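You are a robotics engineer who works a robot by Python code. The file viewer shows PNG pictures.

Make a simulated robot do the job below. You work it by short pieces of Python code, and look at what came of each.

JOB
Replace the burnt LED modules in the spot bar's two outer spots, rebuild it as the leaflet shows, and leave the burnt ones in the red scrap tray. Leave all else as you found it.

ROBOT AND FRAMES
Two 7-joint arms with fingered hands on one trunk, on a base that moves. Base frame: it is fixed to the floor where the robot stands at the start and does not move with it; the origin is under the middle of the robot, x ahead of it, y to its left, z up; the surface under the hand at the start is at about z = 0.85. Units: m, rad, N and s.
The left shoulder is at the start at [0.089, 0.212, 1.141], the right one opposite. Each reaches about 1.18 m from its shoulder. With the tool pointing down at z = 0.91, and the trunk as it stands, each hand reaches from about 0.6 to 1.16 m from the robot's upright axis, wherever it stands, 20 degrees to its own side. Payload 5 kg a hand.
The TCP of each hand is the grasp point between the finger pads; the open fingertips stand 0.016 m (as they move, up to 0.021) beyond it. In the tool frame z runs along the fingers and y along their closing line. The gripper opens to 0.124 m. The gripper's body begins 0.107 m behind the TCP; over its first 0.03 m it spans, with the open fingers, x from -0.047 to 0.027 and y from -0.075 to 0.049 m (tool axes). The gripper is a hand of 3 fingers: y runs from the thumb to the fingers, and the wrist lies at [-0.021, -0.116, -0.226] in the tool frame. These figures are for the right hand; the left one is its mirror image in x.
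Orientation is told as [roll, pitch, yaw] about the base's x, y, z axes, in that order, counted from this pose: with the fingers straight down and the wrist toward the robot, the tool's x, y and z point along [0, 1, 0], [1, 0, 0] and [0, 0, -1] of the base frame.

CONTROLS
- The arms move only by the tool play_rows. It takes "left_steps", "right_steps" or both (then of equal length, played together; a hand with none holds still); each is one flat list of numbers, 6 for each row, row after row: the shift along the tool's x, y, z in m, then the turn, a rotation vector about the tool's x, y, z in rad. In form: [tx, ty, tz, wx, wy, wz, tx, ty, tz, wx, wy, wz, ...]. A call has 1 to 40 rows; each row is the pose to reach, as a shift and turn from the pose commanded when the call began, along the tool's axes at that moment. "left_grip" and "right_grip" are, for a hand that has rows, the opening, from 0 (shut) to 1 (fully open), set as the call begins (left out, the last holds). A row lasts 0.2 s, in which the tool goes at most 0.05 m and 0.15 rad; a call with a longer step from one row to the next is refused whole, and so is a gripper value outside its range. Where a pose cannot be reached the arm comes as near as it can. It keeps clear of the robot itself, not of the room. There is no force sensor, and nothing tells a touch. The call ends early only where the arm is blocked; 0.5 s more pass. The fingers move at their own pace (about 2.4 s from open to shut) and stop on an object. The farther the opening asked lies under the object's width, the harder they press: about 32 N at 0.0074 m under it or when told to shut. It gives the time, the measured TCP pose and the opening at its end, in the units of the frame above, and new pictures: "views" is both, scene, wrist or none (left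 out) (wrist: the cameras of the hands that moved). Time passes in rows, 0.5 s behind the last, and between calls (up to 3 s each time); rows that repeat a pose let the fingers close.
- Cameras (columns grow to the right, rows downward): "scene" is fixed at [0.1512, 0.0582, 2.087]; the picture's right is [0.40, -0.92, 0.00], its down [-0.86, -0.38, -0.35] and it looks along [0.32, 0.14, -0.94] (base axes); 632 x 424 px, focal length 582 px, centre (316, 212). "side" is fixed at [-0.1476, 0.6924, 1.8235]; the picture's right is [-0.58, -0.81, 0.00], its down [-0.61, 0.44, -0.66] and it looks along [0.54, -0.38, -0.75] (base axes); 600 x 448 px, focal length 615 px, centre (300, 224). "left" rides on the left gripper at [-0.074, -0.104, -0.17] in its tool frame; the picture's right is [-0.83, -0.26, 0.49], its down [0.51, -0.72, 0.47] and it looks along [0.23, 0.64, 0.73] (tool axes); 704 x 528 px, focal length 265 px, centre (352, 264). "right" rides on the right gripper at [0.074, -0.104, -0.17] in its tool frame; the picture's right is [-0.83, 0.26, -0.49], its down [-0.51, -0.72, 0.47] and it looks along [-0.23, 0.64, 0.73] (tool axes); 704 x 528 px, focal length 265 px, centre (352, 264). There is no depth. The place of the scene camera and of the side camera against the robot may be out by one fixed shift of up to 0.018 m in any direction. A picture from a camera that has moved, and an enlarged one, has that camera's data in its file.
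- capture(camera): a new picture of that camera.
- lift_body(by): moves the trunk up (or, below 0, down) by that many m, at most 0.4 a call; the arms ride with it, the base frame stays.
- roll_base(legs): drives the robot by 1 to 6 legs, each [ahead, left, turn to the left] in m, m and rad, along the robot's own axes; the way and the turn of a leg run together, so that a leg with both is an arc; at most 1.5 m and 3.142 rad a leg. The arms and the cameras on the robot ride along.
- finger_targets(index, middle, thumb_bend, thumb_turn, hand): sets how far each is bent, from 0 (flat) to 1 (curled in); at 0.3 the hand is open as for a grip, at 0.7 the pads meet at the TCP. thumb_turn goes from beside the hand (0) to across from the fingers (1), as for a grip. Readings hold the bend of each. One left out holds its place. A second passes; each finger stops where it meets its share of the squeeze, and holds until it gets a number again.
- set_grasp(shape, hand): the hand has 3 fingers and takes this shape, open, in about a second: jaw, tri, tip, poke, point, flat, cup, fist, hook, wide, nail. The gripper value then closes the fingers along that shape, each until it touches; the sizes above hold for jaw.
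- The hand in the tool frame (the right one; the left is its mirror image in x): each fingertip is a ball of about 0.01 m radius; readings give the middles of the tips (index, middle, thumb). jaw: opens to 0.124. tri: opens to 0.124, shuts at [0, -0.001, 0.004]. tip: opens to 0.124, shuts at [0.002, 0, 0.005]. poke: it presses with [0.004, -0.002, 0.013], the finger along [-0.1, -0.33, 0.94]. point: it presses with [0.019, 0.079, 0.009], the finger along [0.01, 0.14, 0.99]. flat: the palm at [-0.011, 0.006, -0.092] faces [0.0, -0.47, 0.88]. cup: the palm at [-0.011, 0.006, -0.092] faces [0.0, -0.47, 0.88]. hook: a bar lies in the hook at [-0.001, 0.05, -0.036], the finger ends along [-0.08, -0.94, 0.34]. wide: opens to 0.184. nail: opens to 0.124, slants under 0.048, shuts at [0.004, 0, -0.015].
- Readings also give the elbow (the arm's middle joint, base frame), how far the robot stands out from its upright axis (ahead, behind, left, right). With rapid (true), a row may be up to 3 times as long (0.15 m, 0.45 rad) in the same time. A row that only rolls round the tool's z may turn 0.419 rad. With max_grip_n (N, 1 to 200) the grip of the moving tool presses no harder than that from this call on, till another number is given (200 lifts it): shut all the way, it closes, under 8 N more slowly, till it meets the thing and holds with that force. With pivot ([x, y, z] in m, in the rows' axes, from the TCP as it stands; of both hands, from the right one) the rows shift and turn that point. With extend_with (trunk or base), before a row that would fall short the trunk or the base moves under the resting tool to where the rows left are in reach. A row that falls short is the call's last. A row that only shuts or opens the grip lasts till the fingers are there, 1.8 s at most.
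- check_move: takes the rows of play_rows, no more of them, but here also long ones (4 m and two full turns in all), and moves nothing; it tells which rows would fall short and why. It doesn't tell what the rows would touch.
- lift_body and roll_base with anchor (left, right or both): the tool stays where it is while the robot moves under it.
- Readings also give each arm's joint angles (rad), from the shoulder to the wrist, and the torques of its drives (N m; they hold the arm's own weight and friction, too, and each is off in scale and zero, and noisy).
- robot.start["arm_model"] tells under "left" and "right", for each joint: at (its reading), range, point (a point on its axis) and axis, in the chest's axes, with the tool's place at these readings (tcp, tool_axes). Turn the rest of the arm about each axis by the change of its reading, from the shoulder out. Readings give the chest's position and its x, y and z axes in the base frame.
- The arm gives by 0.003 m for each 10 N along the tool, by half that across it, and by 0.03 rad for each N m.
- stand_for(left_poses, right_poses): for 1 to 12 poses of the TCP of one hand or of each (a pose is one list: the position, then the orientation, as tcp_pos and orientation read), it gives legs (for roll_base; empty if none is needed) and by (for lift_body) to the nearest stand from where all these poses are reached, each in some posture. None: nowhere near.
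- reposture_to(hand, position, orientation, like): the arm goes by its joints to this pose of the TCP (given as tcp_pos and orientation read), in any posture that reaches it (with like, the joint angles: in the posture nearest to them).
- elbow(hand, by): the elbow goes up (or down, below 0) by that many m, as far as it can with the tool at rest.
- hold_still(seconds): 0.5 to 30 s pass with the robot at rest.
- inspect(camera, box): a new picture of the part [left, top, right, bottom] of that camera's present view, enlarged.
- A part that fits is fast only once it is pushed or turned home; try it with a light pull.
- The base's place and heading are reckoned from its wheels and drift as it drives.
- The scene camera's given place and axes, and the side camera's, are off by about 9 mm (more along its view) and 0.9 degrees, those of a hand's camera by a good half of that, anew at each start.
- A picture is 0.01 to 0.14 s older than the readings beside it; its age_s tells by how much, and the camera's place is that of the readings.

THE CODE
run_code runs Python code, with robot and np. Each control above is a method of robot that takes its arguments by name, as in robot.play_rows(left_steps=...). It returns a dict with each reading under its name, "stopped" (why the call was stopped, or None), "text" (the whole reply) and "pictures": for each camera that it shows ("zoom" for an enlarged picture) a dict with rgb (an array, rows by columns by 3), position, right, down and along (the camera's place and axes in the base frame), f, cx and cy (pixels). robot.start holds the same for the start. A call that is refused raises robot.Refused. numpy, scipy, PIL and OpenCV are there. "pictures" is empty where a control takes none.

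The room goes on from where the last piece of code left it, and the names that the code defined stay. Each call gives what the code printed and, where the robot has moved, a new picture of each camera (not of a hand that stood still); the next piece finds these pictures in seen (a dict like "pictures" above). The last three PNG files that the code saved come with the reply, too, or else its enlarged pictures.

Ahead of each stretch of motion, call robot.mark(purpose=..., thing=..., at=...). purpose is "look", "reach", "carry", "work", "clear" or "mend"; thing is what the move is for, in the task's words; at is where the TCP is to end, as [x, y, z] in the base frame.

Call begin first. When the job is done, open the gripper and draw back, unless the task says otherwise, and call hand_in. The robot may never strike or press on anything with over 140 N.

Request:
begin()

```text
The code runs in /workdir/runs/start0.
time_s: 0.0
left_tcp_pos: [0.4582, 0.6098, 1.0427]
left_orientation: [0.0, 0.0, -0.001]
left_gripper_width: 0.1237
left_shape: jaw
left_bend: [0.3, 0.3, 0.3, 0.97]
left_fingertips: [[-0.0086, 0.0719, 0.0042], [0.016, 0.0708, 0.0045], [-0.0007, -0.0715, 0.0017]]
left_joint angles: [0.232, 1.077, 1.096, 2.136, 1.37, -1.745, 0.117]
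left_joint torques: [5.46, 33.53, 11.36, 3.46, 0.05, 1.24, 0.04]
left_elbow: [0.0354, 0.6494, 0.9466]
right_tcp_pos: [0.5979, 0.0767, 1.0365]
right_orientation: [0.0, 0.0, 0.0]
right_gripper_width: 0.1237
right_shape: jaw
right_bend: [0.3, 0.3, 0.3, 0.97]
right_fingertips: [[0.0089, 0.0706, 0.0042], [-0.0165, 0.0718, 0.0052], [-0.0006, -0.0718, 0.002]]
right_joint angles: [2.042, 0.368, -1.168, 2.183, -2.143, 1.998, -1.602]
right_joint torques: [39.07, 3.54, 14.57, -3.34, -1.61, -0.53, 0.12]
right_elbow: [0.5448, -0.3517, 1.1032]
trunk travel left (down, up): [-0.333, 0.231]
robot x, y, heading: [-0.0012, 0.0008, -0.001]
stands out: [0.692, 0.288, 0.736, 0.437]
chest position: [0.0723, 0.0006, 1.1516]
chest axes: [[0.8347, 0.0, -0.5507], [0.0, 1.0, 0.0], [0.5507, 0.0, 0.8347]]
at 0 s; pictures: scene, right, left, side
```

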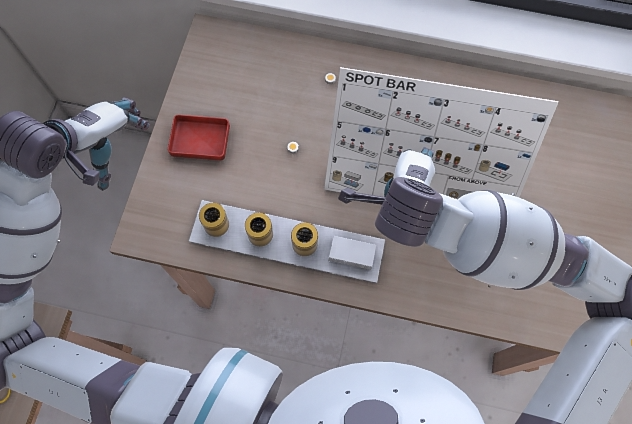

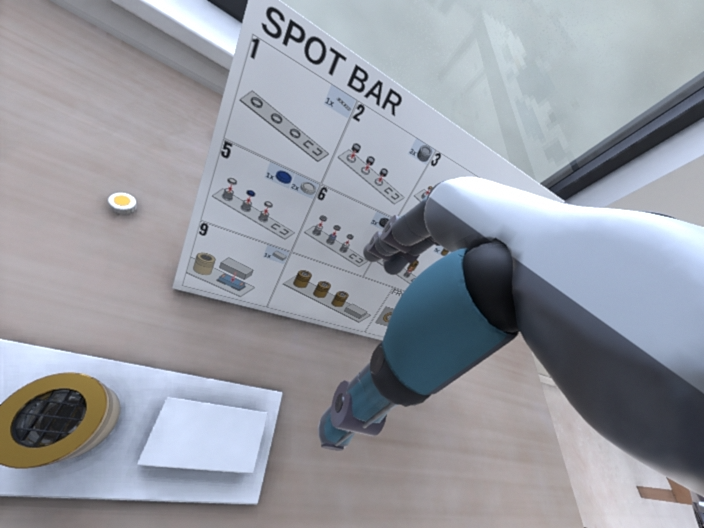

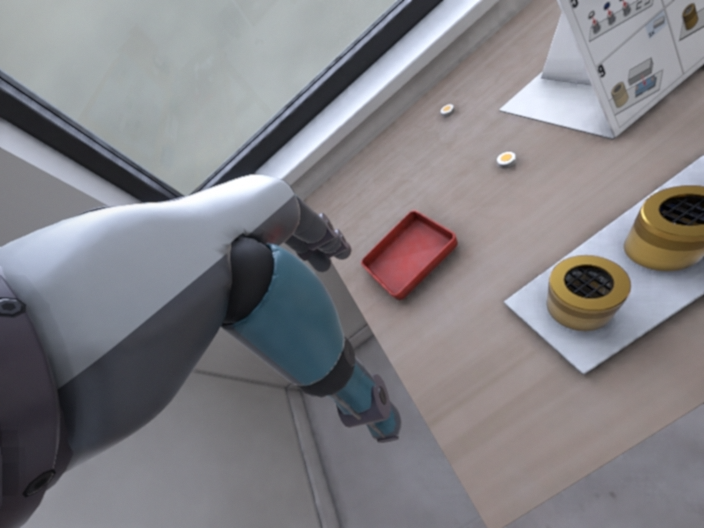

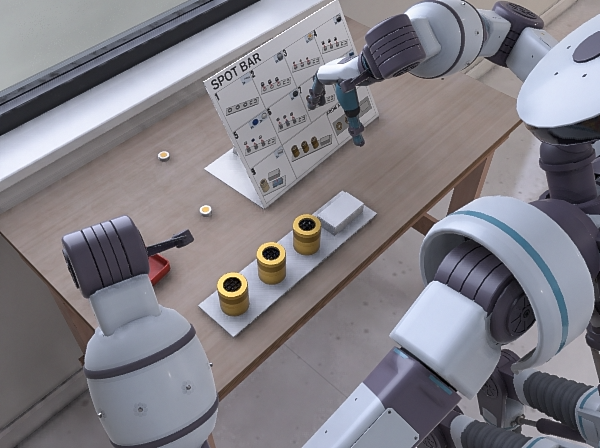

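```python
from PIL import Image
import os
print(robot.start.keys())
print(robot.start['arm_model'])
def zoom(cam, box, name):
    r=robot.inspect(camera=cam, box=box)
    p=r['pictures']['zoom']
    Image.fromarray(p['rgb']).save(name)
    print(name,p['rgb'].shape,{k:v for k,v in p.items() if k!='rgb'})
    return p
z1=zoom('scene',[330,60,450,150],'z1.png')
z2=zoom('scene',[440,85,560,175],'z2.png')
z3=zoom('scene',[320,120,440,210],'z3.png')
```

```text
dict_keys(['stopped', 'text', 'time_s', 'left_tcp_pos', 'left_orientation', 'left_gripper_width', 'left_shape', 'left_bend', 'left_fingertips', 'left_joint angles', 'left_joint torques', 'left_elbow', 'right_tcp_pos', 'right_orientation', 'right_gripper_width', 'right_shape', 'right_bend', 'right_fingertips', 'right_joint angles', 'right_joint torques', 'right_elbow', 'trunk travel left (down, up)', 'robot x, y, heading', 'stands out', 'chest position', 'chest axes', 'pictures', 'arm_model'])
{'left': {'at': [0.23265, 1.07617, 1.09572, 2.13611, 1.37078, -1.74446, 0.11694], 'range': [[-1.15192, 2.96706], [-0.40143, 2.56563], [-2.56563, 2.56563], [0.03491, 2.51327], [-2.86234, 2.86234], [-2.00713, 2.00713], [-3.00197, 3.00197]], 'point': [[0.02, 0.1279, 0.0], [0.02, 0.2117, 0.0], [0.0357, 0.338, -0.0663], [0.0819, 0.648, -0.1898], [0.1136, 0.6665, -0.0487], [0.1631, 0.632, 0.2454], [0.2149, 0.632, 0.227]], 'axis': [[0.0, -1.0, 0.0], [0.9731, 0.0, 0.2305], [-0.1094, -0.8801, 0.4619], [0.9581, -0.2172, -0.1868], [-0.1649, 0.115, -0.9796], [-0.0392, -0.9932, -0.11], [-0.9422, 0.0001, 0.3351]], 'slides': [False, False, False, False, False, False, False], 'tcp': [0.3839, 0.6106, 0.121], 'tool_axes': [[0.0001, 1.0, 0.0], [0.8346, -0.0001, 0.5508], [0.5508, 0.0, -0.8346]]}, 'right': {'at': [2.04134, 0.36861, -1.16745, 2.18288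, -2.14292, 1.99927, -1.60221], 'range': [[-1.15192, 2.96706], [-0.40143, 2.56563], [-2.56563, 2.56563], [0.03491, 2.51327], [-2.86234, 2.86234], [-2.00713, 2.00713], [-3.00197, 3.00197]], 'point': [[0.02, -0.128, 0.0], [0.02, -0.2117, 0.0], [0.1393, -0.2634, 0.0607], [0.422, -0.3533, 0.2203], [0.3949, -0.2177, 0.2665], [0.2803, 0.0553, 0.3165], [0.3321, 0.0553, 0.298]], 'axis': [[0.0, -1.0, 0.0], [0.4533, 0.0, -0.8913], [0.8315, -0.3603, 0.4229], [-0.543, -0.3662, 0.7557], [-0.3817, 0.9092, 0.1663], [-0.3349, 0.0317, -0.9417], [0.9422, -0.0001, -0.335]], 'slides': [False, False, False, False, False, False, False], 'tcp': [0.5012, 0.0767, 0.192], 'tool_axes': [[0.0001, 1.0, 0.0002], [0.8346, -0.0002, 0.5508], [0.5508, 0.0001, -0.8346]]}}
z1.png (424, 632, 3) {'position': array([0.1512, 0.0582, 2.087 ]), 'right': array([ 0.4029, -0.9153,  0.    ]), 'down': array([-0.8576, -0.3775, -0.3494]), 'along': array([ 0.3198,  0.1408, -0.937 ]), 'f': 2744.1, 'cx': -32.6, 'cy': 716.1, 'age_s': 0.038}
z2.png (424, 632, 3) {'position': array([0.1512, 0.0582, 2.087 ]), 'right': array([ 0.4029, -0.9153,  0.    ]), 'down': array([-0.8576, -0.3775, -0.3494]), 'along': array([ 0.3198,  0.1408, -0.937 ]), 'f': 2744.1, 'cx': -550.8, 'cy': 598.3, 'age_s': 0.038}
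z3.png (424, 632, 3) {'position': array([0.1512, 0.0582, 2.087 ]), 'right': array([ 0.4029, -0.9153,  0.    ]), 'down': array([-0.8576, -0.3775, -0.3494]), 'along': array([ 0.3198,  0.1408, -0.937 ]), 'f': 2744.1, 'cx': 14.5, 'cy': 433.4, 'age_s': 0.038}
at 0 s; pictures: z1.png, z2.png, z3.png
```

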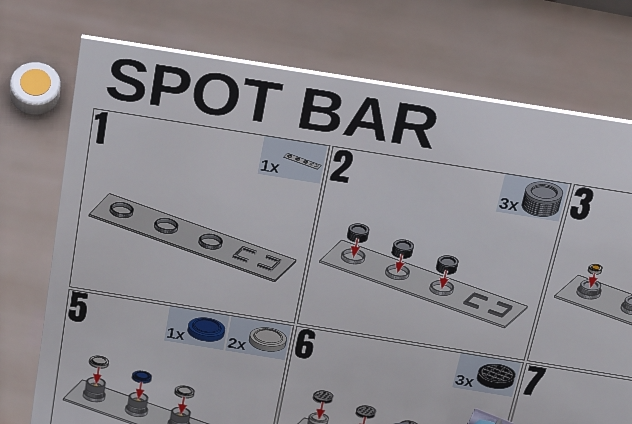

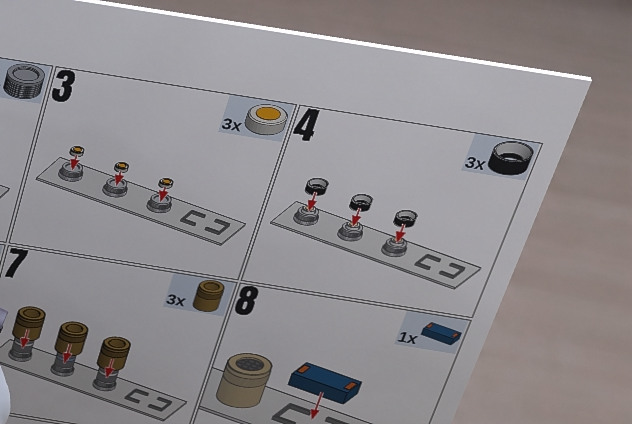

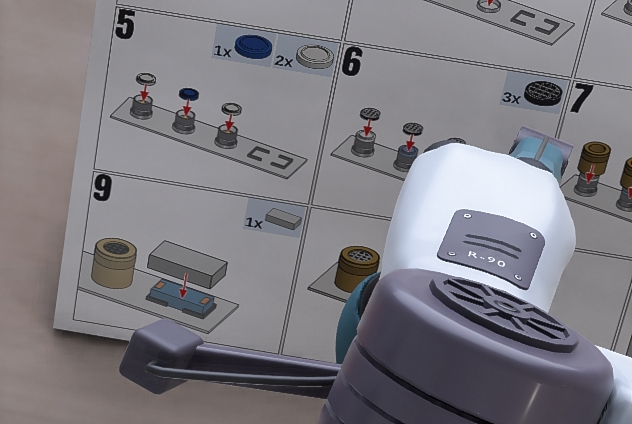

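```python
z1=zoom('side',[290,70,395,150],'z1.png')
z2=zoom('scene',[430,140,535,210],'z2.png')
z3=zoom('side',[190,190,390,340],'z3.png')
```

```text
z1.png (448, 600, 3) {'position': array([-0.1476,  0.6924,  1.8235]), 'right': array([-0.5806, -0.8142,  0.    ]), 'down': array([-0.6136,  0.4375, -0.6573]), 'along': array([ 0.5352, -0.3816, -0.7536]), 'f': 3446.4, 'cx': 62.0, 'cy': 862.4, 'age_s': 0.041}
z2.png (424, 632, 3) {'position': array([0.1512, 0.0582, 2.087 ]), 'right': array([ 0.4029, -0.9153,  0.    ]), 'down': array([-0.8576, -0.3775, -0.3494]), 'along': array([ 0.3198,  0.1408, -0.937 ]), 'f': 3505.9, 'cx': -686.2, 'cy': 434.7, 'age_s': 0.038}
z3.png (448, 600, 3) {'position': array([-0.1476,  0.6924,  1.8235]), 'right': array([-0.5806, -0.8142,  0.    ]), 'down': array([-0.6136,  0.4375, -0.6573]), 'along': array([ 0.5352, -0.3816, -0.7536]), 'f': 1838.1, 'cx': 329.9, 'cy': 101.5, 'age_s': 0.041}
at 0 s; pictures: z1.png, z2.png, z3.png
```

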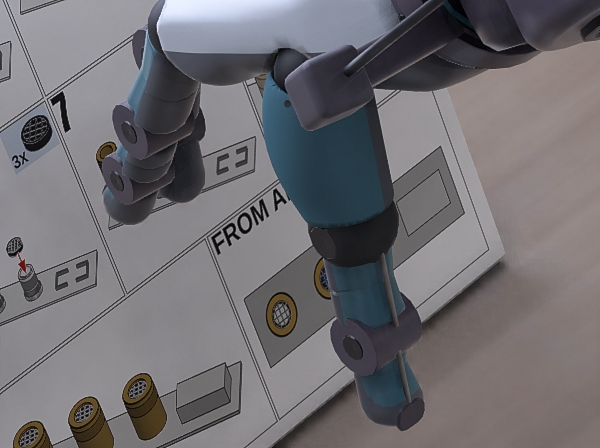

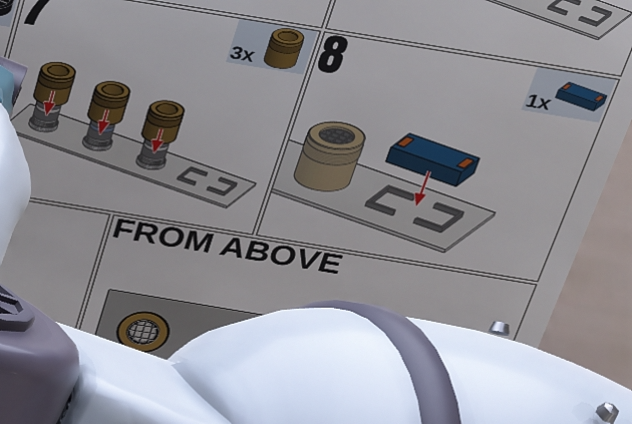

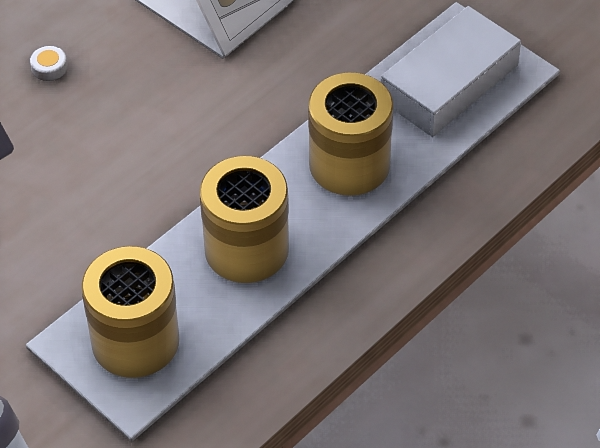

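```python
z1=zoom('right',[180,140,330,260],'z1.png')
z2=zoom('right',[290,170,440,290],'z2.png')
z3=zoom('right',[270,240,420,350],'z3.png')
```

```text
z1.png (528, 704, 3) {'position': array([0.4932, 0.149 , 1.206 ]), 'right': array([ 0.2598, -0.8304,  0.4929]), 'down': array([-0.7221, -0.5059, -0.4718]), 'along': array([ 0.6411, -0.2333, -0.731 ]), 'f': 1167.1, 'cx': 778.8, 'cy': 545.6, 'age_s': 0.053}
z2.png (528, 704, 3) {'position': array([0.4932, 0.149 , 1.206 ]), 'right': array([ 0.2598, -0.8304,  0.4929]), 'down': array([-0.7221, -0.5059, -0.4718]), 'along': array([ 0.6411, -0.2333, -0.731 ]), 'f': 1167.1, 'cx': 294.8, 'cy': 413.6, 'age_s': 0.053}
z3.png (528, 704, 3) {'position': array([0.4932, 0.149 , 1.206 ]), 'right': array([ 0.2598, -0.8304,  0.4929]), 'down': array([-0.7221, -0.5059, -0.4718]), 'along': array([ 0.6411, -0.2333, -0.731 ]), 'f': 1244.9, 'cx': 384.9, 'cy': 118.5, 'age_s': 0.053}
at 0 s; pictures: z1.png, z2.png, z3.png
```

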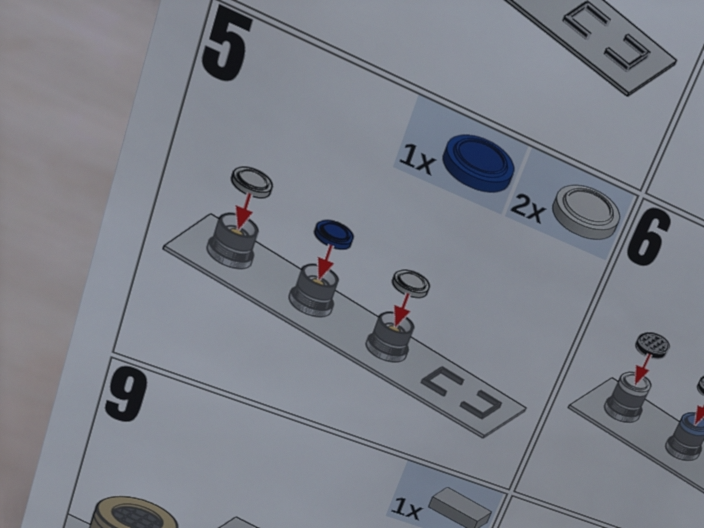

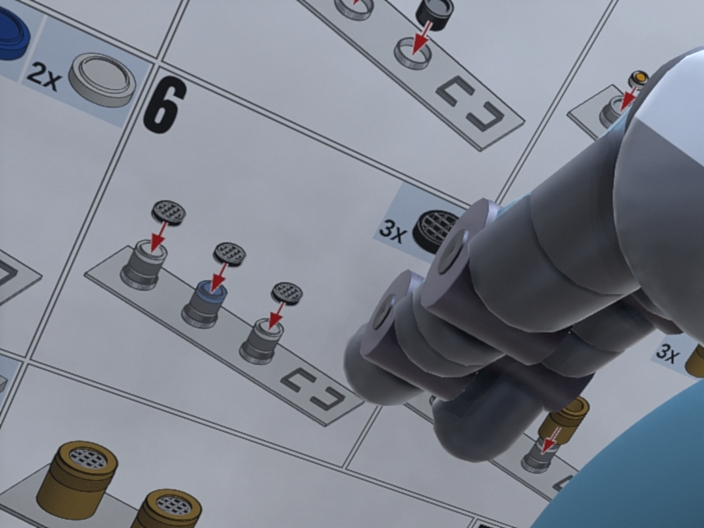

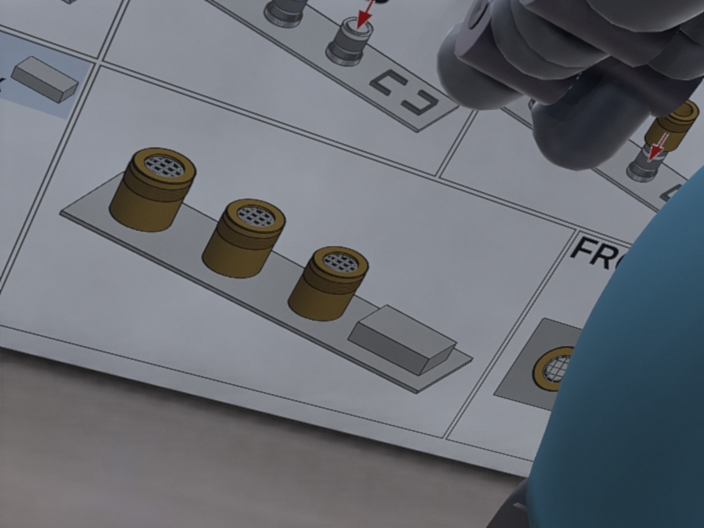

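```python
z1=zoom('scene',[445,95,500,135],'z1.png')
z2=zoom('scene',[488,102,550,150],'z2.png')
z3=zoom('scene',[190,190,330,280],'z3.png')
```

```text
z1.png (424, 632, 3) {'position': array([0.1512, 0.0582, 2.087 ]), 'right': array([ 0.4029, -0.9153,  0.    ]), 'down': array([-0.8576, -0.3775, -0.3494]), 'along': array([ 0.3198,  0.1408, -0.937 ]), 'f': 6174.1, 'cx': -1342.9, 'cy': 1240.2, 'age_s': 0.038}
z2.png (424, 632, 3) {'position': array([0.1512, 0.0582, 2.087 ]), 'right': array([ 0.4029, -0.9153,  0.    ]), 'down': array([-0.8576, -0.3775, -0.3494]), 'along': array([ 0.3198,  0.1408, -0.937 ]), 'f': 5145.1, 'cx': -1477.2, 'cy': 971.7, 'age_s': 0.038}
z3.png (424, 632, 3) {'position': array([0.1512, 0.0582, 2.087 ]), 'right': array([ 0.4029, -0.9153,  0.    ]), 'down': array([-0.8576, -0.3775, -0.3494]), 'along': array([ 0.3198,  0.1408, -0.937 ]), 'f': 2629.4, 'cx': 568.8, 'cy': 108.2, 'age_s': 0.038}
at 0 s; pictures: z1.png, z2.png, z3.png
```

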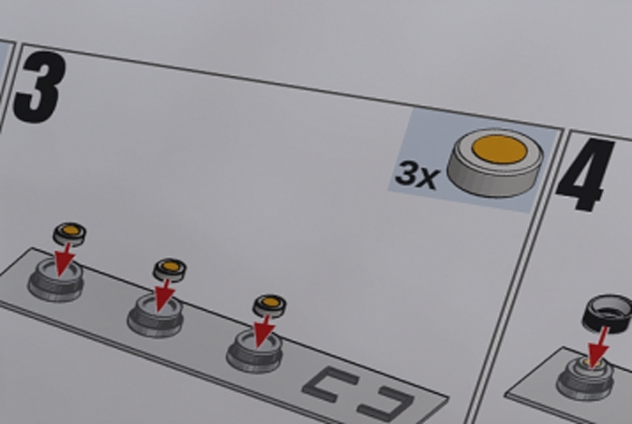

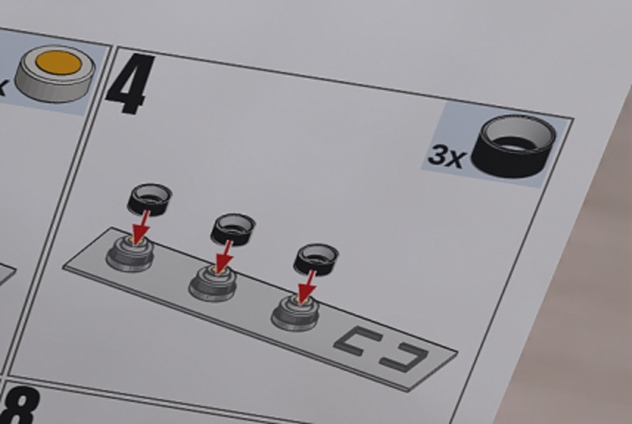

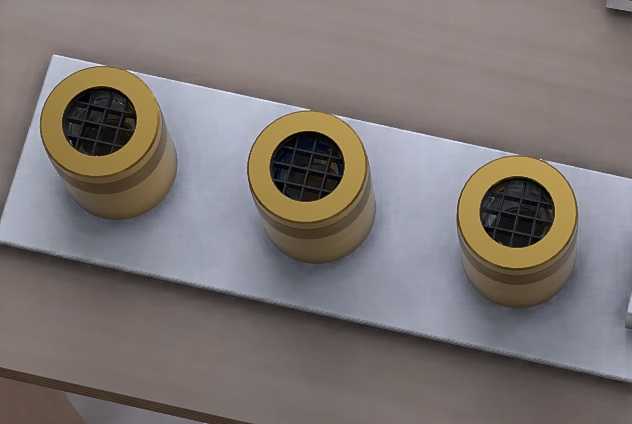

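```python
z1=zoom('right',[0,360,140,480],'z1.png')
z2=zoom('left',[535,235,655,345],'z2.png')
z3=zoom('left',[420,90,540,180],'z3.png')
```

```text
z1.png (528, 704, 3) {'position': array([0.4932, 0.149 , 1.206 ]), 'right': array([ 0.2598, -0.8304,  0.4929]), 'down': array([-0.7221, -0.5059, -0.4718]), 'along': array([ 0.6411, -0.2333, -0.731 ]), 'f': 1167.1, 'cx': 1548.8, 'cy': -422.4, 'age_s': 0.053}
z2.png (528, 704, 3) {'position': array([0.3556, 0.5378, 1.2121]), 'right': array([-0.2618, -0.8312, -0.4904]), 'down': array([-0.7217,  0.506 , -0.4723]), 'along': array([ 0.6407,  0.2304, -0.7324]), 'f': 1273.2, 'cx': -814.4, 'cy': 139.2, 'age_s': 0.03}
z3.png (528, 704, 3) {'position': array([0.3556, 0.5378, 1.2121]), 'right': array([-0.2618, -0.8312, -0.4904]), 'down': array([-0.7217,  0.506 , -0.4723]), 'along': array([ 0.6407,  0.2304, -0.7324]), 'f': 1556.1, 'cx': -398.9, 'cy': 1020.8, 'age_s': 0.03}
at 0 s; pictures: z1.png, z2.png, z3.png
```

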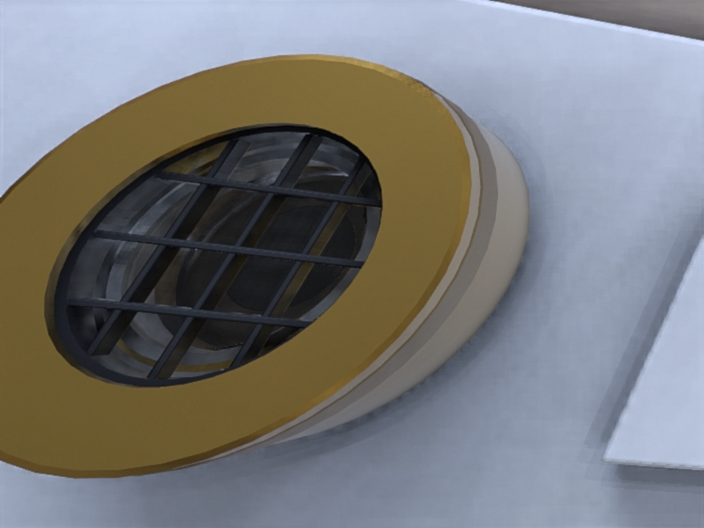

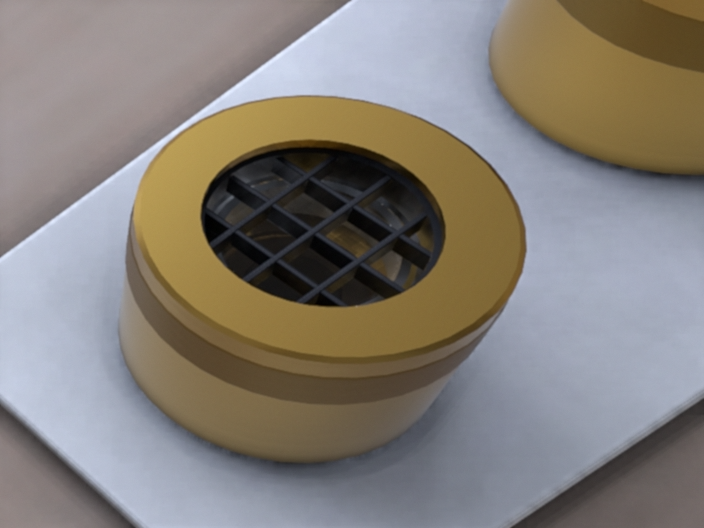

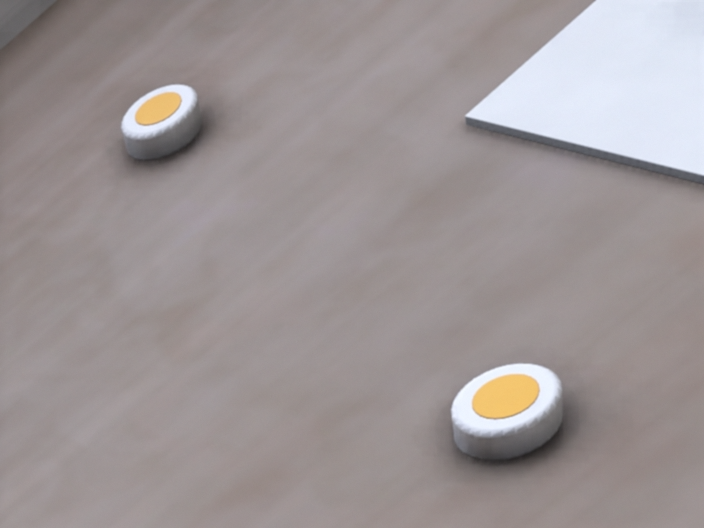

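```python
import cv2, pickle
from scipy.spatial.transform import Rotation as Rot
from scipy.optimize import least_squares
P0=robot.start['pictures']
def ray(p,u,v):
    d=np.array(p['right'])*(u-p['cx'])/p['f']+np.array(p['down'])*(v-p['cy'])/p['f']+np.array(p['along'])
    return np.array(p['position']),d/np.linalg.norm(d)
def proj(p,X):
    X=np.asarray(X,float)-np.array(p['position'])
    z=X@np.array(p['along'])
    return np.stack([p['cx']+p['f']*(X@np.array(p['right']))/z,p['cy']+p['f']*(X@np.array(p['down']))/z],-1)
def onz(p,u,v,z):
    o,d=ray(p,u,v); return o+d*(z-o[2])/d[2]
def tri(obs):
    A=np.zeros((3,3));b=np.zeros(3)
    for p,u,v in obs:
        o,d=ray(p,u,v);M=np.eye(3)-np.outer(d,d);A+=M;b+=M@o
    X=np.linalg.solve(A,b)
    return X,[np.round(proj(p,X)-[u,v],1) for p,u,v in obs]
np.set_printoptions(precision=4,suppress=True,linewidth=160)
feat={
'ledA':dict(scene=(293,146),side=(206,210),right=(122,201),left=(506,157)),
'ledB':dict(scene=(330,77),side=(164,155),left=(447,108)),
's1':dict(scene=(212,216.5),side=(232.5,285),left=(589,282)),
's2':dict(scene=(258,226.5),side=(271.3,253.5),left=(688,210)),
's3':dict(scene=(304.5,237),side=(307,224.7),right=(48,417)),
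'pFL':dict(scene=(201.5,202),side=(198.5,305.5),left=(504,302)),
'pNL':dict(scene=(189,243.5),side=(233.5,336),left=(584,373)),
'pNR':dict(scene=(377,282),side=(377,213),right=(258,503)),
'pFR':dict(scene=(385,239),right=(282,392)),
}
for k,o in feat.items():
    print(k,*tri([(P0[c],*uv) for c,uv in o.items()]))
for c in P0: print(c,{k:v for k,v in P0[c].items() if k!='rgb'})
```

```text
ledA [0.6859 0.3485 0.8663] [array([1.4, 5.2]), array([-2.6, -1.5]), array([-0.8, -2. ]), array([-2.6, -0.5])]
ledB [0.8894 0.3425 0.8702] [array([1.3, 5.4]), array([-2.7, -2.2]), array([-2.8, -0.3])]
s1 [0.4413 0.4251 0.9331] [array([-0.,  3.]), array([-2.8, -0.5]), array([-0.5, -3.4])]
s2 [0.4616 0.3279 0.9296] [array([-0.1,  2.9]), array([-2.1, -0.2]), array([-1.9, -3.7])]
s3 [0.4822 0.2283 0.9266] [array([0.8, 2.4]), array([-0.7, -0.7]), array([-2.3, -5.2])]
pFL [0.4787 0.4818 0.8728] [array([0.1, 2.6]), array([-2.9, -0.8]), array([ 0.4, -1.7])]
pNL [0.3844 0.463  0.8727] [array([0.1, 1.3]), array([-2.5, -0. ]), array([ 2.7, -1.1])]
pNR [0.4692 0.0539 0.8651] [array([0.7, 2.9]), array([-0.2, -2.2]), array([-4.7, -4.5])]
pFR [0.556  0.0772 0.9062] [array([-0.5,  0.4]), array([ 1. , -0.9])]
scene {'position': array([0.1512, 0.0582, 2.087 ]), 'right': array([ 0.4029, -0.9153,  0.    ]), 'down': array([-0.8576, -0.3775, -0.3494]), 'along': array([ 0.3198,  0.1408, -0.937 ]), 'f': 582.5, 'cx': 316.0, 'cy': 212.0, 'age_s': 0.038}
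right {'position': array([0.4932, 0.149 , 1.206 ]), 'right': array([ 0.2598, -0.8304,  0.4929]), 'down': array([-0.7221, -0.5059, -0.4718]), 'along': array([ 0.6411, -0.2333, -0.731 ]), 'f': 265.2, 'cx': 352.0, 'cy': 264.0, 'age_s': 0.053}
left {'position': array([0.3556, 0.5378, 1.2121]), 'right': array([-0.2618, -0.8312, -0.4904]), 'down': array([-0.7217,  0.506 , -0.4723]), 'along': array([ 0.6407,  0.2304, -0.7324]), 'f': 265.2, 'cx': 352.0, 'cy': 264.0, 'age_s': 0.03}
side {'position': array([-0.1476,  0.6924,  1.8235]), 'right': array([-0.5806, -0.8142,  0.    ]), 'down': array([-0.6136,  0.4375, -0.6573]), 'along': array([ 0.5352, -0.3816, -0.7536]), 'f': 615.4, 'cx': 300.0, 'cy': 224.0, 'age_s': 0.041}
at 0 s; pictures: none, as the robot has not moved
```

```python
import time
def Z(cam,u,v,half=None,mag=6):
    W,H={'scene':(632,424),'side':(600,448),'left':(704,528),'right':(704,528)}[cam]
    w,h=W/mag,H/mag
    l=min(max(u-w/2,0),W-w);t=min(max(v-h/2,0),H-h)
    r=robot.inspect(camera=cam,box=[float(l),float(t),float(l+w),float(t+h)])
    return r['pictures']['zoom']
t=time.time()
p=Z('scene',293,146);print(time.time()-t,{k:v for k,v in p.items() if k!='rgb'})
def crop(p,uv,half):
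    u,v=int(round(uv[0])),int(round(uv[1]))
    im=np.pad(p['rgb'],((half,half),(half,half),(0,0)))
    return im[v:v+2*half,u:u+2*half].copy(),(u-half,v-half)
def tozoom(p0,pz,uv):
    s=pz['f']/p0['f']
    return (np.array(uv)-[p0['cx'],p0['cy']])*s+[pz['cx'],pz['cy']]
def fromzoom(p0,pz,uv):
    return tozoom(pz,p0,uv)
ZZ={}
for k,o in feat.items():
    for c,uv in o.items():
        ZZ[k,c]=Z(c,*uv)
print(time.time()-t)
tiles=[]
for k in ['pFL','pNL','pNR','pFR']:
    row=[]
    for c in ['scene','side','left','right']:
        if (k,c) in ZZ:
            im,o=crop(ZZ[k,c],tozoom(P0[c],ZZ[k,c],feat[k][c]),50)
            im=cv2.resize(im,None,fx=2,fy=2,interpolation=cv2.INTER_CUBIC)
            cv2.drawMarker(im,(100,100),(255,0,0),cv2.MARKER_CROSS,10,1)
        else: im=np.zeros((200,200,3),np.uint8)
        row.append(im)
    tiles.append(np.hstack(row))
Image.fromarray(np.vstack(tiles)).save('t.png')
```

```text
0.6700901985168457 {'position': array([0.1512, 0.0582, 2.087 ]), 'right': array([ 0.4029, -0.9153,  0.    ]), 'down': array([-0.8576, -0.3775, -0.3494]), 'along': array([ 0.3198,  0.1408, -0.937 ]), 'f': 3492.6, 'cx': 453.9, 'cy': 607.7, 'age_s': 0.038}
14.025899887084961
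at 0 s; pictures: t.png
```

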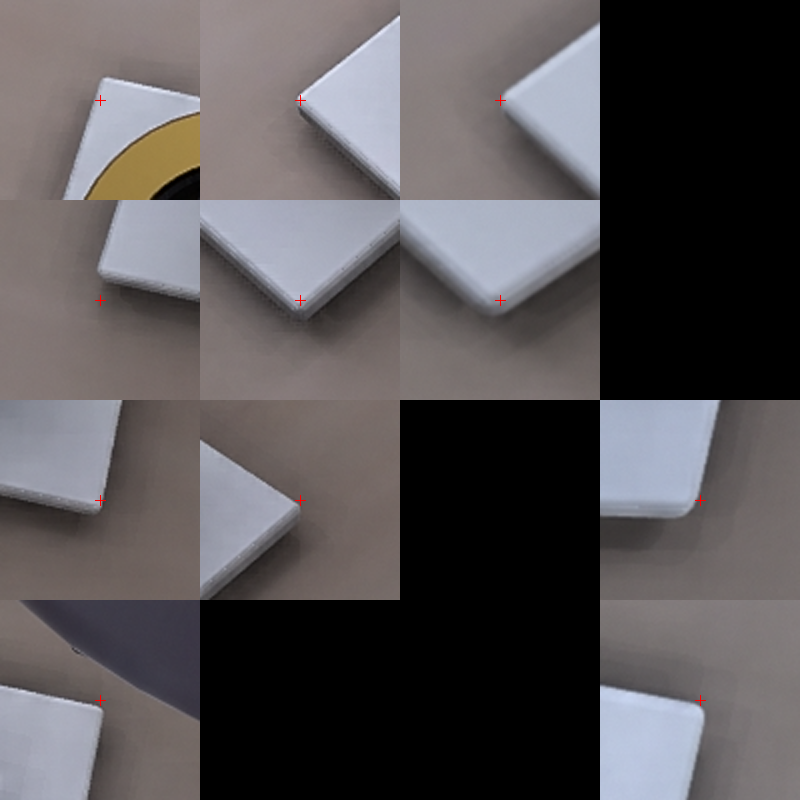

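```python
from scipy import ndimage as ndi
def seg_contour(p,uv,maskfun,fill=True):
    im=cv2.GaussianBlur(p['rgb'],(0,0),1.0).astype(float)
    m=maskfun(im)
    if fill: m=ndi.binary_fill_holes(m)
    lab,n=ndi.label(m)
    l=lab[int(uv[1]),int(uv[0])]
    if l==0: return None
    cs,_=cv2.findContours((lab==l).astype(np.uint8),cv2.RETR_EXTERNAL,cv2.CHAIN_APPROX_NONE)
    return max(cs,key=len)[:,0,:].astype(float)
yel=lambda im:(im[...,0]-im[...,2])>70
notgold=lambda im:ndi.binary_opening((im[...,0]-im[...,2])<40,iterations=2)
tiles=[];E={}
for k in ['ledA','ledB','s1','s2','s3']:
    row=[]
    for c in ['scene','side','left','right']:
        if (k,c) in ZZ:
            p=ZZ[k,c];uv=tozoom(P0[c],p,feat[k][c])
            ct=seg_contour(p,uv,yel if k[0]=='l' else notgold)
            im=p['rgb'].copy()
            if ct is not None:
                e=cv2.fitEllipse(ct.astype(np.float32));E[k,c]=ct
                print(k,c,np.round(fromzoom(P0[c],p,np.array(e[0])+.5),2),np.round(e[1],1))
                cv2.ellipse(im,e,(255,0,0),1)
            h=60 if k[0]=='l' else (120 if c in('scene','side') else 260)
            im,o=crop(dict(rgb=im),uv,h); im=cv2.resize(im,(240,240),interpolation=cv2.INTER_AREA)
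        else: im=np.zeros((240,240,3),np.uint8)
        row.append(im)
    tiles.append(np.hstack(row))
Image.fromarray(np.vstack(tiles)).save('t.png')
```

```text
ledA scene [292.91 146.54] [35.3 39.5]
ledA side [205.61 209.45] [30.9 42.9]
ledA left [506.17 157.59] [39.6 68.7]
ledA right [122.13 200.51] [ 60.6 101.1]
ledB scene [330.46  77.44] [31.8 37. ]
ledB side [163.64 154.77] [25.6 39.5]
ledB left [446.93 108.54] [23.1 48.9]
s1 scene [210.39 216.34] [495.5 739.4]
s1 side [227.23 287.72] [500.9 672.2]
s1 left [589.07 281.93] [200.5 306.3]
s2 scene [258.07 226.55] [501.8 712.2]
s2 side [270.25 253.41] [469.7 677.5]
s2 left [684.15 210.59] [190.6 295.2]
s3 scene [306.15 237.26] [495.  739.5]
s3 side [310.17 222.66] [496.4 704. ]
s3 right [ 48.67 418.17] [303. 499.]
at 0 s; pictures: t.png
```

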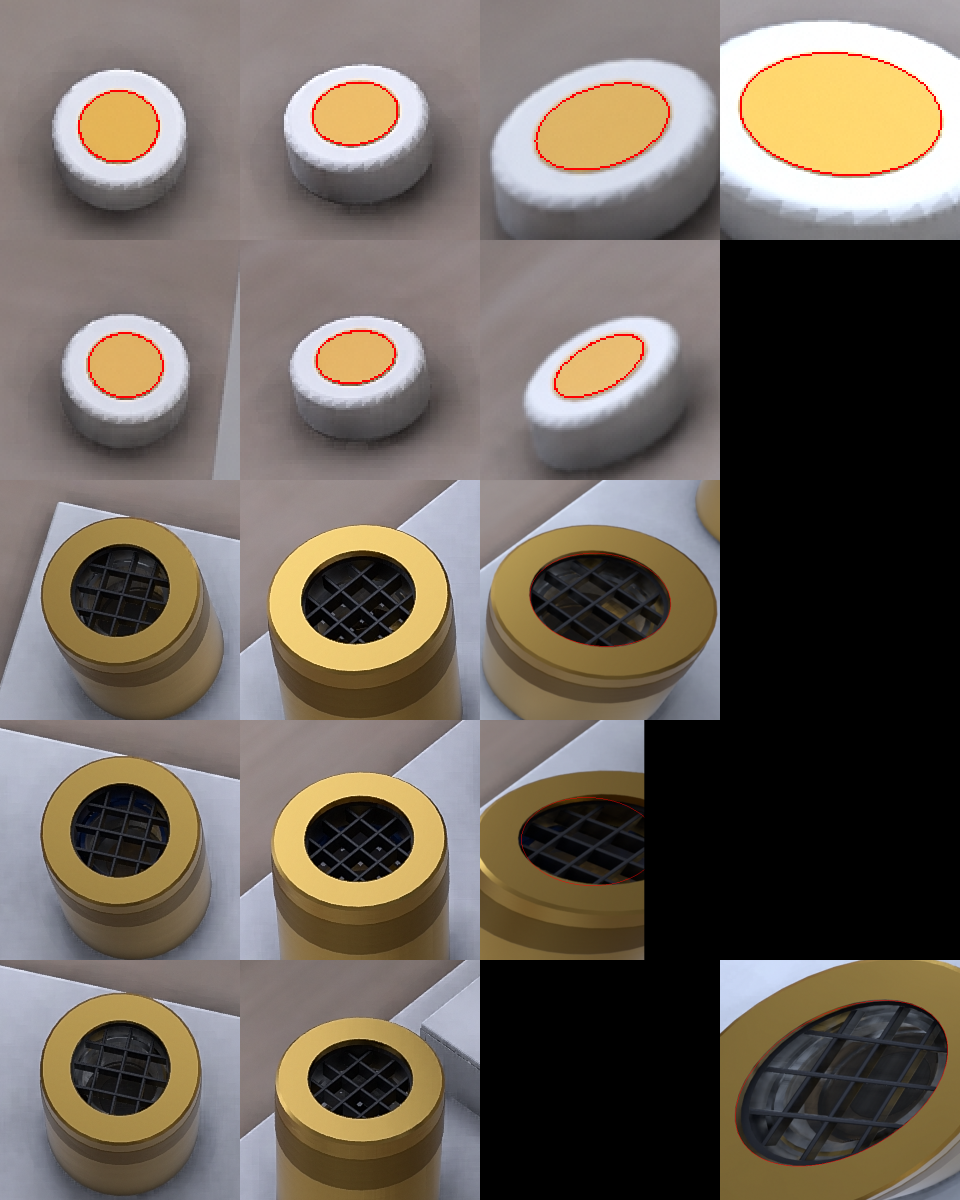

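```python
def circ(C,r,th): return np.array(C)+r*np.stack([np.cos(th),np.sin(th),0*th],-1)
def edges(p,C,r,w=6,th=None,sig=1.0,minmag=3,pol=None):
    """sub-pixel edge points near the projected horizontal circle; returns pixel coords (continuous, pixel centre=+0.5)"""
    if th is None: th=np.linspace(0,2*np.pi,90,endpoint=False)
    a=proj(p,circ(C,r,th)); b=proj(p,circ(C,r,th+1e-3)); o=proj(p,circ(C,r*1.01,th))
    t=b-a;t/=np.linalg.norm(t,axis=1)[:,None];n=np.stack([t[:,1],-t[:,0]],-1);n*=np.sign(((o-a)*n).sum(1))[:,None]
    im=cv2.GaussianBlur(p['rgb'].astype(np.float32),(0,0),sig)
    s=np.arange(-w,w+.01,.25);out=[]
    H,W=im.shape[:2]
    for ai,ni in zip(a,n):
        q=ai+s[:,None]*ni-.5
        if q.min()<1 or q[:,0].max()>W-2 or q[:,1].max()>H-2: continue
        v=np.stack([ndi.map_coordinates(im[...,c],[q[:,1],q[:,0]],order=1) for c in range(3)],-1)
        v=ndi.gaussian_filter1d(v,2,axis=0,mode='nearest')
        g=np.gradient(v,axis=0)*4
        m=np.linalg.norm(g,axis=1) if pol is None else g@np.array(pol,float)
        i=m.argmax()
        if m[i]>minmag and 0<i<len(s)-1: out.append(ai+s[i]*ni)
    return np.array(out).reshape(-1,2)
def circ_res(p,pts,C,r):
    """approx pixel distance of pts from the projected horizontal circle"""
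    d=(pts[:,:1]-p['cx'])/p['f']*np.array(p['right'])+(pts[:,1:]-p['cy'])/p['f']*np.array(p['down'])+np.array(p['along'])
    o=np.array(p['position']);X=o+d*((C[2]-o[2])/d[:,2])[:,None]
    th=np.arctan2(X[:,1]-C[1],X[:,0]-C[0])
    a=proj(p,circ(C,r,th));b=proj(p,circ(C,r,th+1e-3));t=b-a;t/=np.linalg.norm(t,axis=1)[:,None]
    return (pts-a)[:,0]*t[:,1]-(pts-a)[:,1]*t[:,0]
def fitc(p,pts,C,r,fixr=False):
    f=lambda x:circ_res(p,pts,[x[0],x[1],C[2]],r if fixr else x[2])
    s=least_squares(f,[C[0],C[1],r],loss='soft_l1',f_scale=.7,x_scale=1e-3)
    return np.array([s.x[0],s.x[1],C[2]]),(r if fixr else s.x[2]),np.median(abs(s.fun))
def drawc(im,p,C,r,col=(255,0,0),step=1):
    a=proj(p,circ(C,r,np.linspace(0,2*np.pi,120)))
    for q in a[::step]:
        if 0<=q[0]<im.shape[1] and 0<=q[1]<im.shape[0]: im[int(q[1]),int(q[0])]=col
OBS=[];tiles=[]
for k in ['ledA','ledB','s1','s2','s3']:
    row=[]
    for c in ['scene','side','left','right']:
        if (k,c) in ZZ:
            p=ZZ[k,c];uv=tozoom(P0[c],p,feat[k][c]);im=p['rgb'].copy()
            if k[0]=='l':
                pts=E[k,c]+.5;C=onz(p,*pts.mean(0),0.868);C,r,e=fitc(p,pts,C,.007)
                pts=edges(p,C,r,4,pol=(0,0,1));C,r,e=fitc(p,pts,C,r);OBS.append((k,'y',c,p,pts))
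            else:
                m=cv2.GaussianBlur(p['rgb'],(0,0),1.0).astype(float)
                sd=(m[...,0]-m[...,2])>70 if c in('scene','side') else (m[...,0]-m[...,2])>60
                C=onz(p,*uv,.93);r=.0175
                for w in (14,6,4):
                    # near half is the true top edge; the far half is found as first drop
                    pts=edges(p,C,r,w,pol=(.7,.7,0))
                    C,r,e=fitc(p,pts,C,r)
                OBS.append((k,'in',c,p,pts))
            print(k,c,C,round(r,4),round(e,2))
            for q in pts: cv2.circle(im,(int(q[0]),int(q[1])),1,(255,0,0),-1)
            h=60 if k[0]=='l' else (80 if c in('scene','side') else 260)
            im,o=crop(dict(rgb=im),uv,h); im=cv2.resize(im,(240,240),interpolation=cv2.INTER_AREA)
        else: im=np.zeros((240,240,3),np.uint8)
        row.append(im)
    tiles.append(np.hstack(row))
Image.fromarray(np.vstack(tiles[2:])).save('t.png')
```

```text
ledA scene [0.6945 0.3562 0.868 ] 0.008 0.08
ledA side [0.6791 0.3466 0.868 ] 0.0079 0.15
ledA left [0.6789 0.3484 0.868 ] 0.0079 0.25
ledA right [0.6836 0.3453 0.868 ] 0.008 0.2
ledB scene [0.9026 0.3504 0.868 ] 0.0081 0.13
ledB side [0.8825 0.3403 0.868 ] 0.0079 0.16
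ledB left [0.8843 0.3395 0.868 ] 0.008 0.25
s1 scene [0.4515 0.4308 0.93  ] 0.0175 0.01
s1 side [0.4408 0.4205 0.93  ] 0.0169 0.01
s1 left [0.4407 0.4257 0.93  ] 0.017 0.23
s2 scene [0.4706 0.332  0.93  ] 0.0174 0.01
s2 side [0.4594 0.325  0.93  ] 0.0169 0.02
s2 left [0.4582 0.3295 0.93  ] 0.017 0.22
s3 scene [0.4896 0.2332 0.93  ] 0.0174 0.04
s3 side [0.4781 0.2296 0.93  ] 0.0169 0.03
s3 right [0.481 0.223 0.93 ] 0.0173 0.18
at 0 s; pictures: t.png
```

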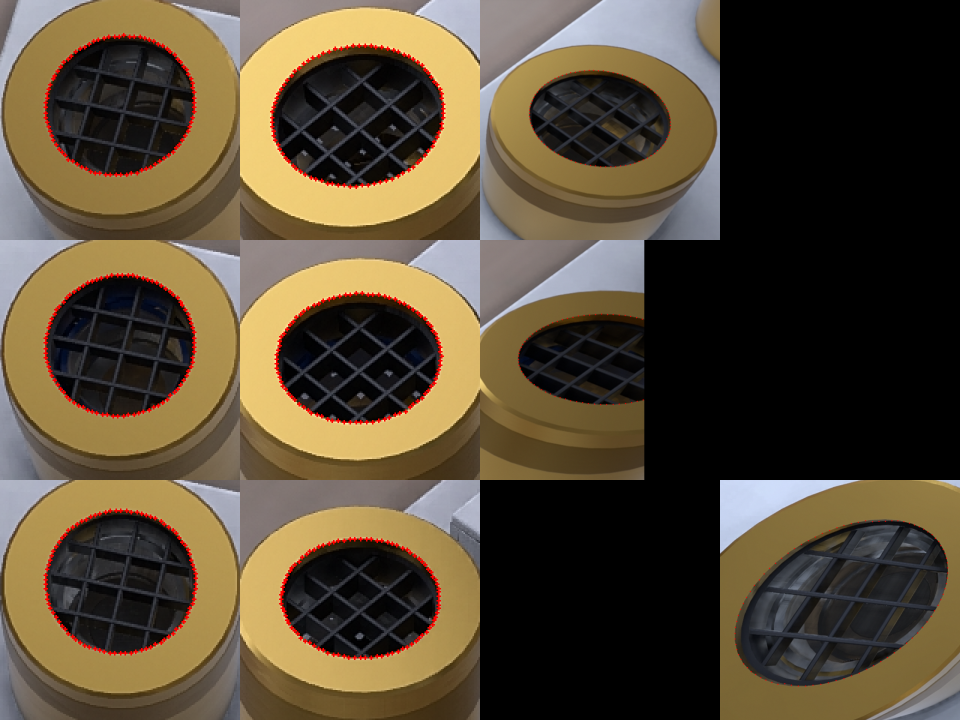

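```python
R0=np.array([[0,1,0],[1,0,0],[0,0,-1.]]).T
def Rori(o): return Rot.from_euler('xyz',o).as_matrix()@R0
def ori(R): return Rot.from_matrix(R@R0.T).as_euler('xyz')
for c in ['scene','side']:
    pass
print('tray',onz(P0['scene'],199,137,.87), 'leaflet',onz(P0['side'],265,208,.86),onz(P0['side'],380,118,.86),onz(P0['side'],205,168,.86))
print('leaflet top',tri([(P0['scene'],340.5,67),(P0['side'],204,81)]))
print('table',onz(P0['scene'],111,252,.86),onz(P0['scene'],194,14,.86),onz(P0['scene'],550,346,.86),onz(P0['scene'],632,100,.86))
for yaw in (0.19,0.5,-0.2):
    poses=[[.441,.425,.88,0,0,yaw],[.441,.425,1.02,0,0,yaw],[.48,.227,.88,0,0,yaw],[.48,.227,1.02,0,0,yaw],[.6,.53,.88,0,0,yaw],[.884,.34,.87,0,0,yaw],[.68,.347,.87,0,0,yaw]]
    r=robot.stand_for(left_poses=poses);print(yaw,r['text'] if isinstance(r,dict) else r)
def rows_to(cur_p,cur_R,targets):
    out=[]
    for p,R in targets:
        out+=list(cur_R.T@(np.array(p)-cur_p))+list(Rot.from_matrix(cur_R.T@R).as_rotvec())
    return [float(x) for x in out]
S=robot.start
lp,lR=np.array(S['left_tcp_pos']),Rori(S['left_orientation'])
yaw=.19
T=[([.441,.425,1.02],yaw),([.441,.425,.88],yaw),([.441,.425,1.02],yaw),([.48,.227,1.02],yaw),([.48,.227,.88],yaw),([.48,.227,1.02],yaw),([.6,.53,.88],yaw),([.884,.34,.87],yaw)]
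r=robot.check_move(left_steps=rows_to(lp,lR,[(p,Rori([0,0,y])) for p,y in T]));print(r['text'])
```

```text
tray [0.6278 0.5674 0.87  ] leaflet [0.6166 0.2389 0.86  ] [ 0.7031 -0.1544  0.86  ] [0.7977 0.2817 0.86  ]
leaflet top (array([0.7686, 0.2757, 1.1176]), [array([0.9, 5.1]), array([-4.4, -3.1])])
table [0.3033 0.6162 0.86  ] [0.9414 0.7492 0.86  ] [ 0.4942 -0.3202  0.86  ] [ 1.1433 -0.3412  0.86  ]
0.19 legs: [[-0.075, -0.075, 0.0]]
by: 0.0
0.5 legs: [[-0.075, -0.075, 0.0]]
by: 0.0
-0.2 legs: [[-0.075, 0.0, 0.0]]
by: 0.0
left hand would fall short: row 1, 2, 3, 4, 5, 6, 7 (row 1: joint 4 at its end (1 is at the shoulder); short by 0.025 m and 0.017 rad; another posture of the arm reaches the last pose; with extend_with the robot looks for a place from which the rows are in reach)
left fingertips at the last pose, as now bent (base frame): [[0.957, 0.346, 0.865], [0.952, 0.37, 0.864], [0.815, 0.328, 0.867]]
at 0 s; pictures: scene, side
```

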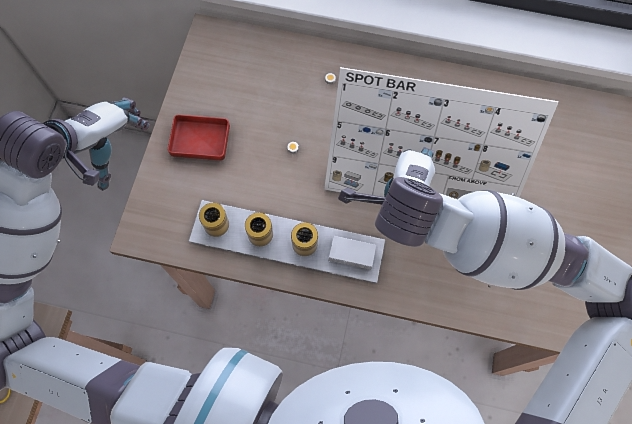

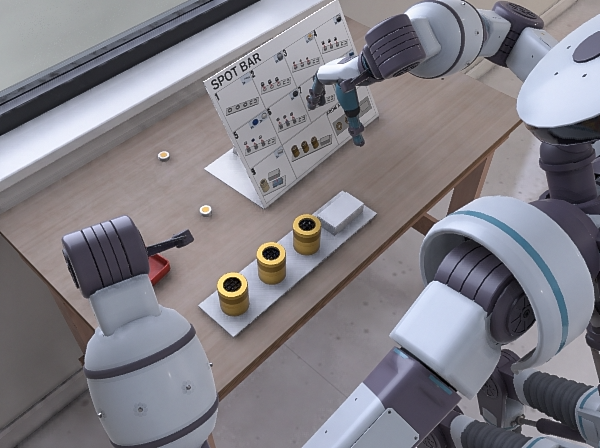

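```python
def path_check(shift,yaw,yB=-.7):
    T=[([.441,.425,1.0],yaw),([.441,.425,.875],yaw),([.441,.425,1.02],yaw),([.48,.227,1.02],yaw),([.48,.227,.875],yaw),([.48,.227,1.02],yaw),([.628,.567,.95],yaw),([.628,.567,.87],yaw),([.884,.34,.95],yB),([.884,.34,.865],yB),([.68,.4,.98],yaw),([.48,.227,1.0],yaw),([.48,.227,.875],yaw),([.417,.55,1.0],yaw),([.417,.55,.88],yaw)]
    r=robot.check_move(left_steps=rows_to(lp,lR,[(np.array(p)-[*shift,0],Rori([0,0,y])) for p,y in T]))
    return r['text'].split('\n')[0]
for sh in [(-.09,-.08),(-.12,-.08),(-.12,-.12),(-.15,-.05),(-.15,-.1),(-.18,-.05)]:
    for yaw in (.19,-.1,-.4):
        print(sh,yaw,path_check(sh,yaw)[:200])
for c,pts in (('side',[(600,448),(600,224),(300,448),(0,448)]),('scene',[(0,424),(316,424),(632,424),(70,310)])):
    print(c,[np.round(onz(P0[c],*q,0),2) for q in pts])
z1=zoom('scene',[0,270,200,424],'z1.png')
z2=zoom('side',[400,250,600,448],'z2.png')
```

```text
(-0.09, -0.08) 0.19 every row is in reach
(-0.09, -0.08) -0.1 every row is in reach
(-0.09, -0.08) -0.4 every row is in reach
(-0.12, -0.08) 0.19 every row is in reach
(-0.12, -0.08) -0.1 every row is in reach
(-0.12, -0.08) -0.4 every row is in reach
(-0.12, -0.12) 0.19 every row is in reach
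(-0.12, -0.12) -0.1 every row is in reach
(-0.12, -0.12) -0.4 every row is in reach
(-0.15, -0.05) 0.19 every row is in reach
(-0.15, -0.05) -0.1 every row is in reach
(-0.15, -0.05) -0.4 every row is in reach
(-0.15, -0.1) 0.19 left hand would fall short: row 9, 10 (row 9: joint 2 at its end (1 is at the shoulder); short by 0.02 m and 0.052 rad; another posture of the arm reaches the last pose; with extend_with the robot loo
(-0.15, -0.1) -0.1 left hand would fall short: row 9, 10 (row 9: joint 2 at its end (1 is at the shoulder); short by 0.022 m and 0.035 rad; another posture of the arm reaches the last pose; with extend_with the robot lo
(-0.15, -0.1) -0.4 left hand would fall short: row 9, 10 (row 9: the arm is stretched; short by 0.011 m and 0.017 rad; another posture of the arm reaches the last pose; with extend_with the robot looks for a place from 
(-0.18, -0.05) 0.19 left hand would fall short: row 9, 10 (row 9: joint 2 at its end (1 is at the shoulder); short by 0.045 m and 0.122 rad; another posture of the arm reaches the last pose; with extend_with the robot lo
(-0.18, -0.05) -0.1 left hand would fall short: row 9, 10 (row 9: the arm is stretched; short by 0.026 m and 0.052 rad; another posture of the arm reaches the last pose; with extend_with the robot looks for a place from 
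(-0.18, -0.05) -0.4 left hand would fall short: row 9, 10 (row 9: the arm is stretched; short by 0.031 m and 0.035 rad; another posture of the arm reaches the last pose; with extend_with the robot looks for a place from 
side [array([-0.09, -0.44,  0.  ]), array([ 0.46, -1.19,  0.  ]), array([0.43, 0.28, 0.  ]), array([0.94, 1.01, 0.  ])]
scene [array([-0.26,  1.04,  0.  ]), array([0.17, 0.06, 0.  ]), array([ 0.59, -0.91,  0.  ]), array([0.16, 1.03, 0.  ])]
z1.png (424, 632, 3) {'position': array([0.1512, 0.0582, 2.087 ]), 'right': array([ 0.4029, -0.9153,  0.    ]), 'down': array([-0.8576, -0.3775, -0.3494]), 'along': array([ 0.3198,  0.1408, -0.937 ]), 'f': 1603.7, 'cx': 870.0, 'cy': -159.7, 'age_s': 0.038}
z2.png (448, 600, 3) {'position': array([-0.1476,  0.6924,  1.8235]), 'right': array([-0.5806, -0.8142,  0.    ]), 'down': array([-0.6136,  0.4375, -0.6573]), 'along': array([ 0.5352, -0.3816, -0.7536]), 'f': 1392.5, 'cx': -78.8, 'cy': -58.8, 'age_s': 0.041}
at 0 s; pictures: scene, side, z1.png, z2.png
```

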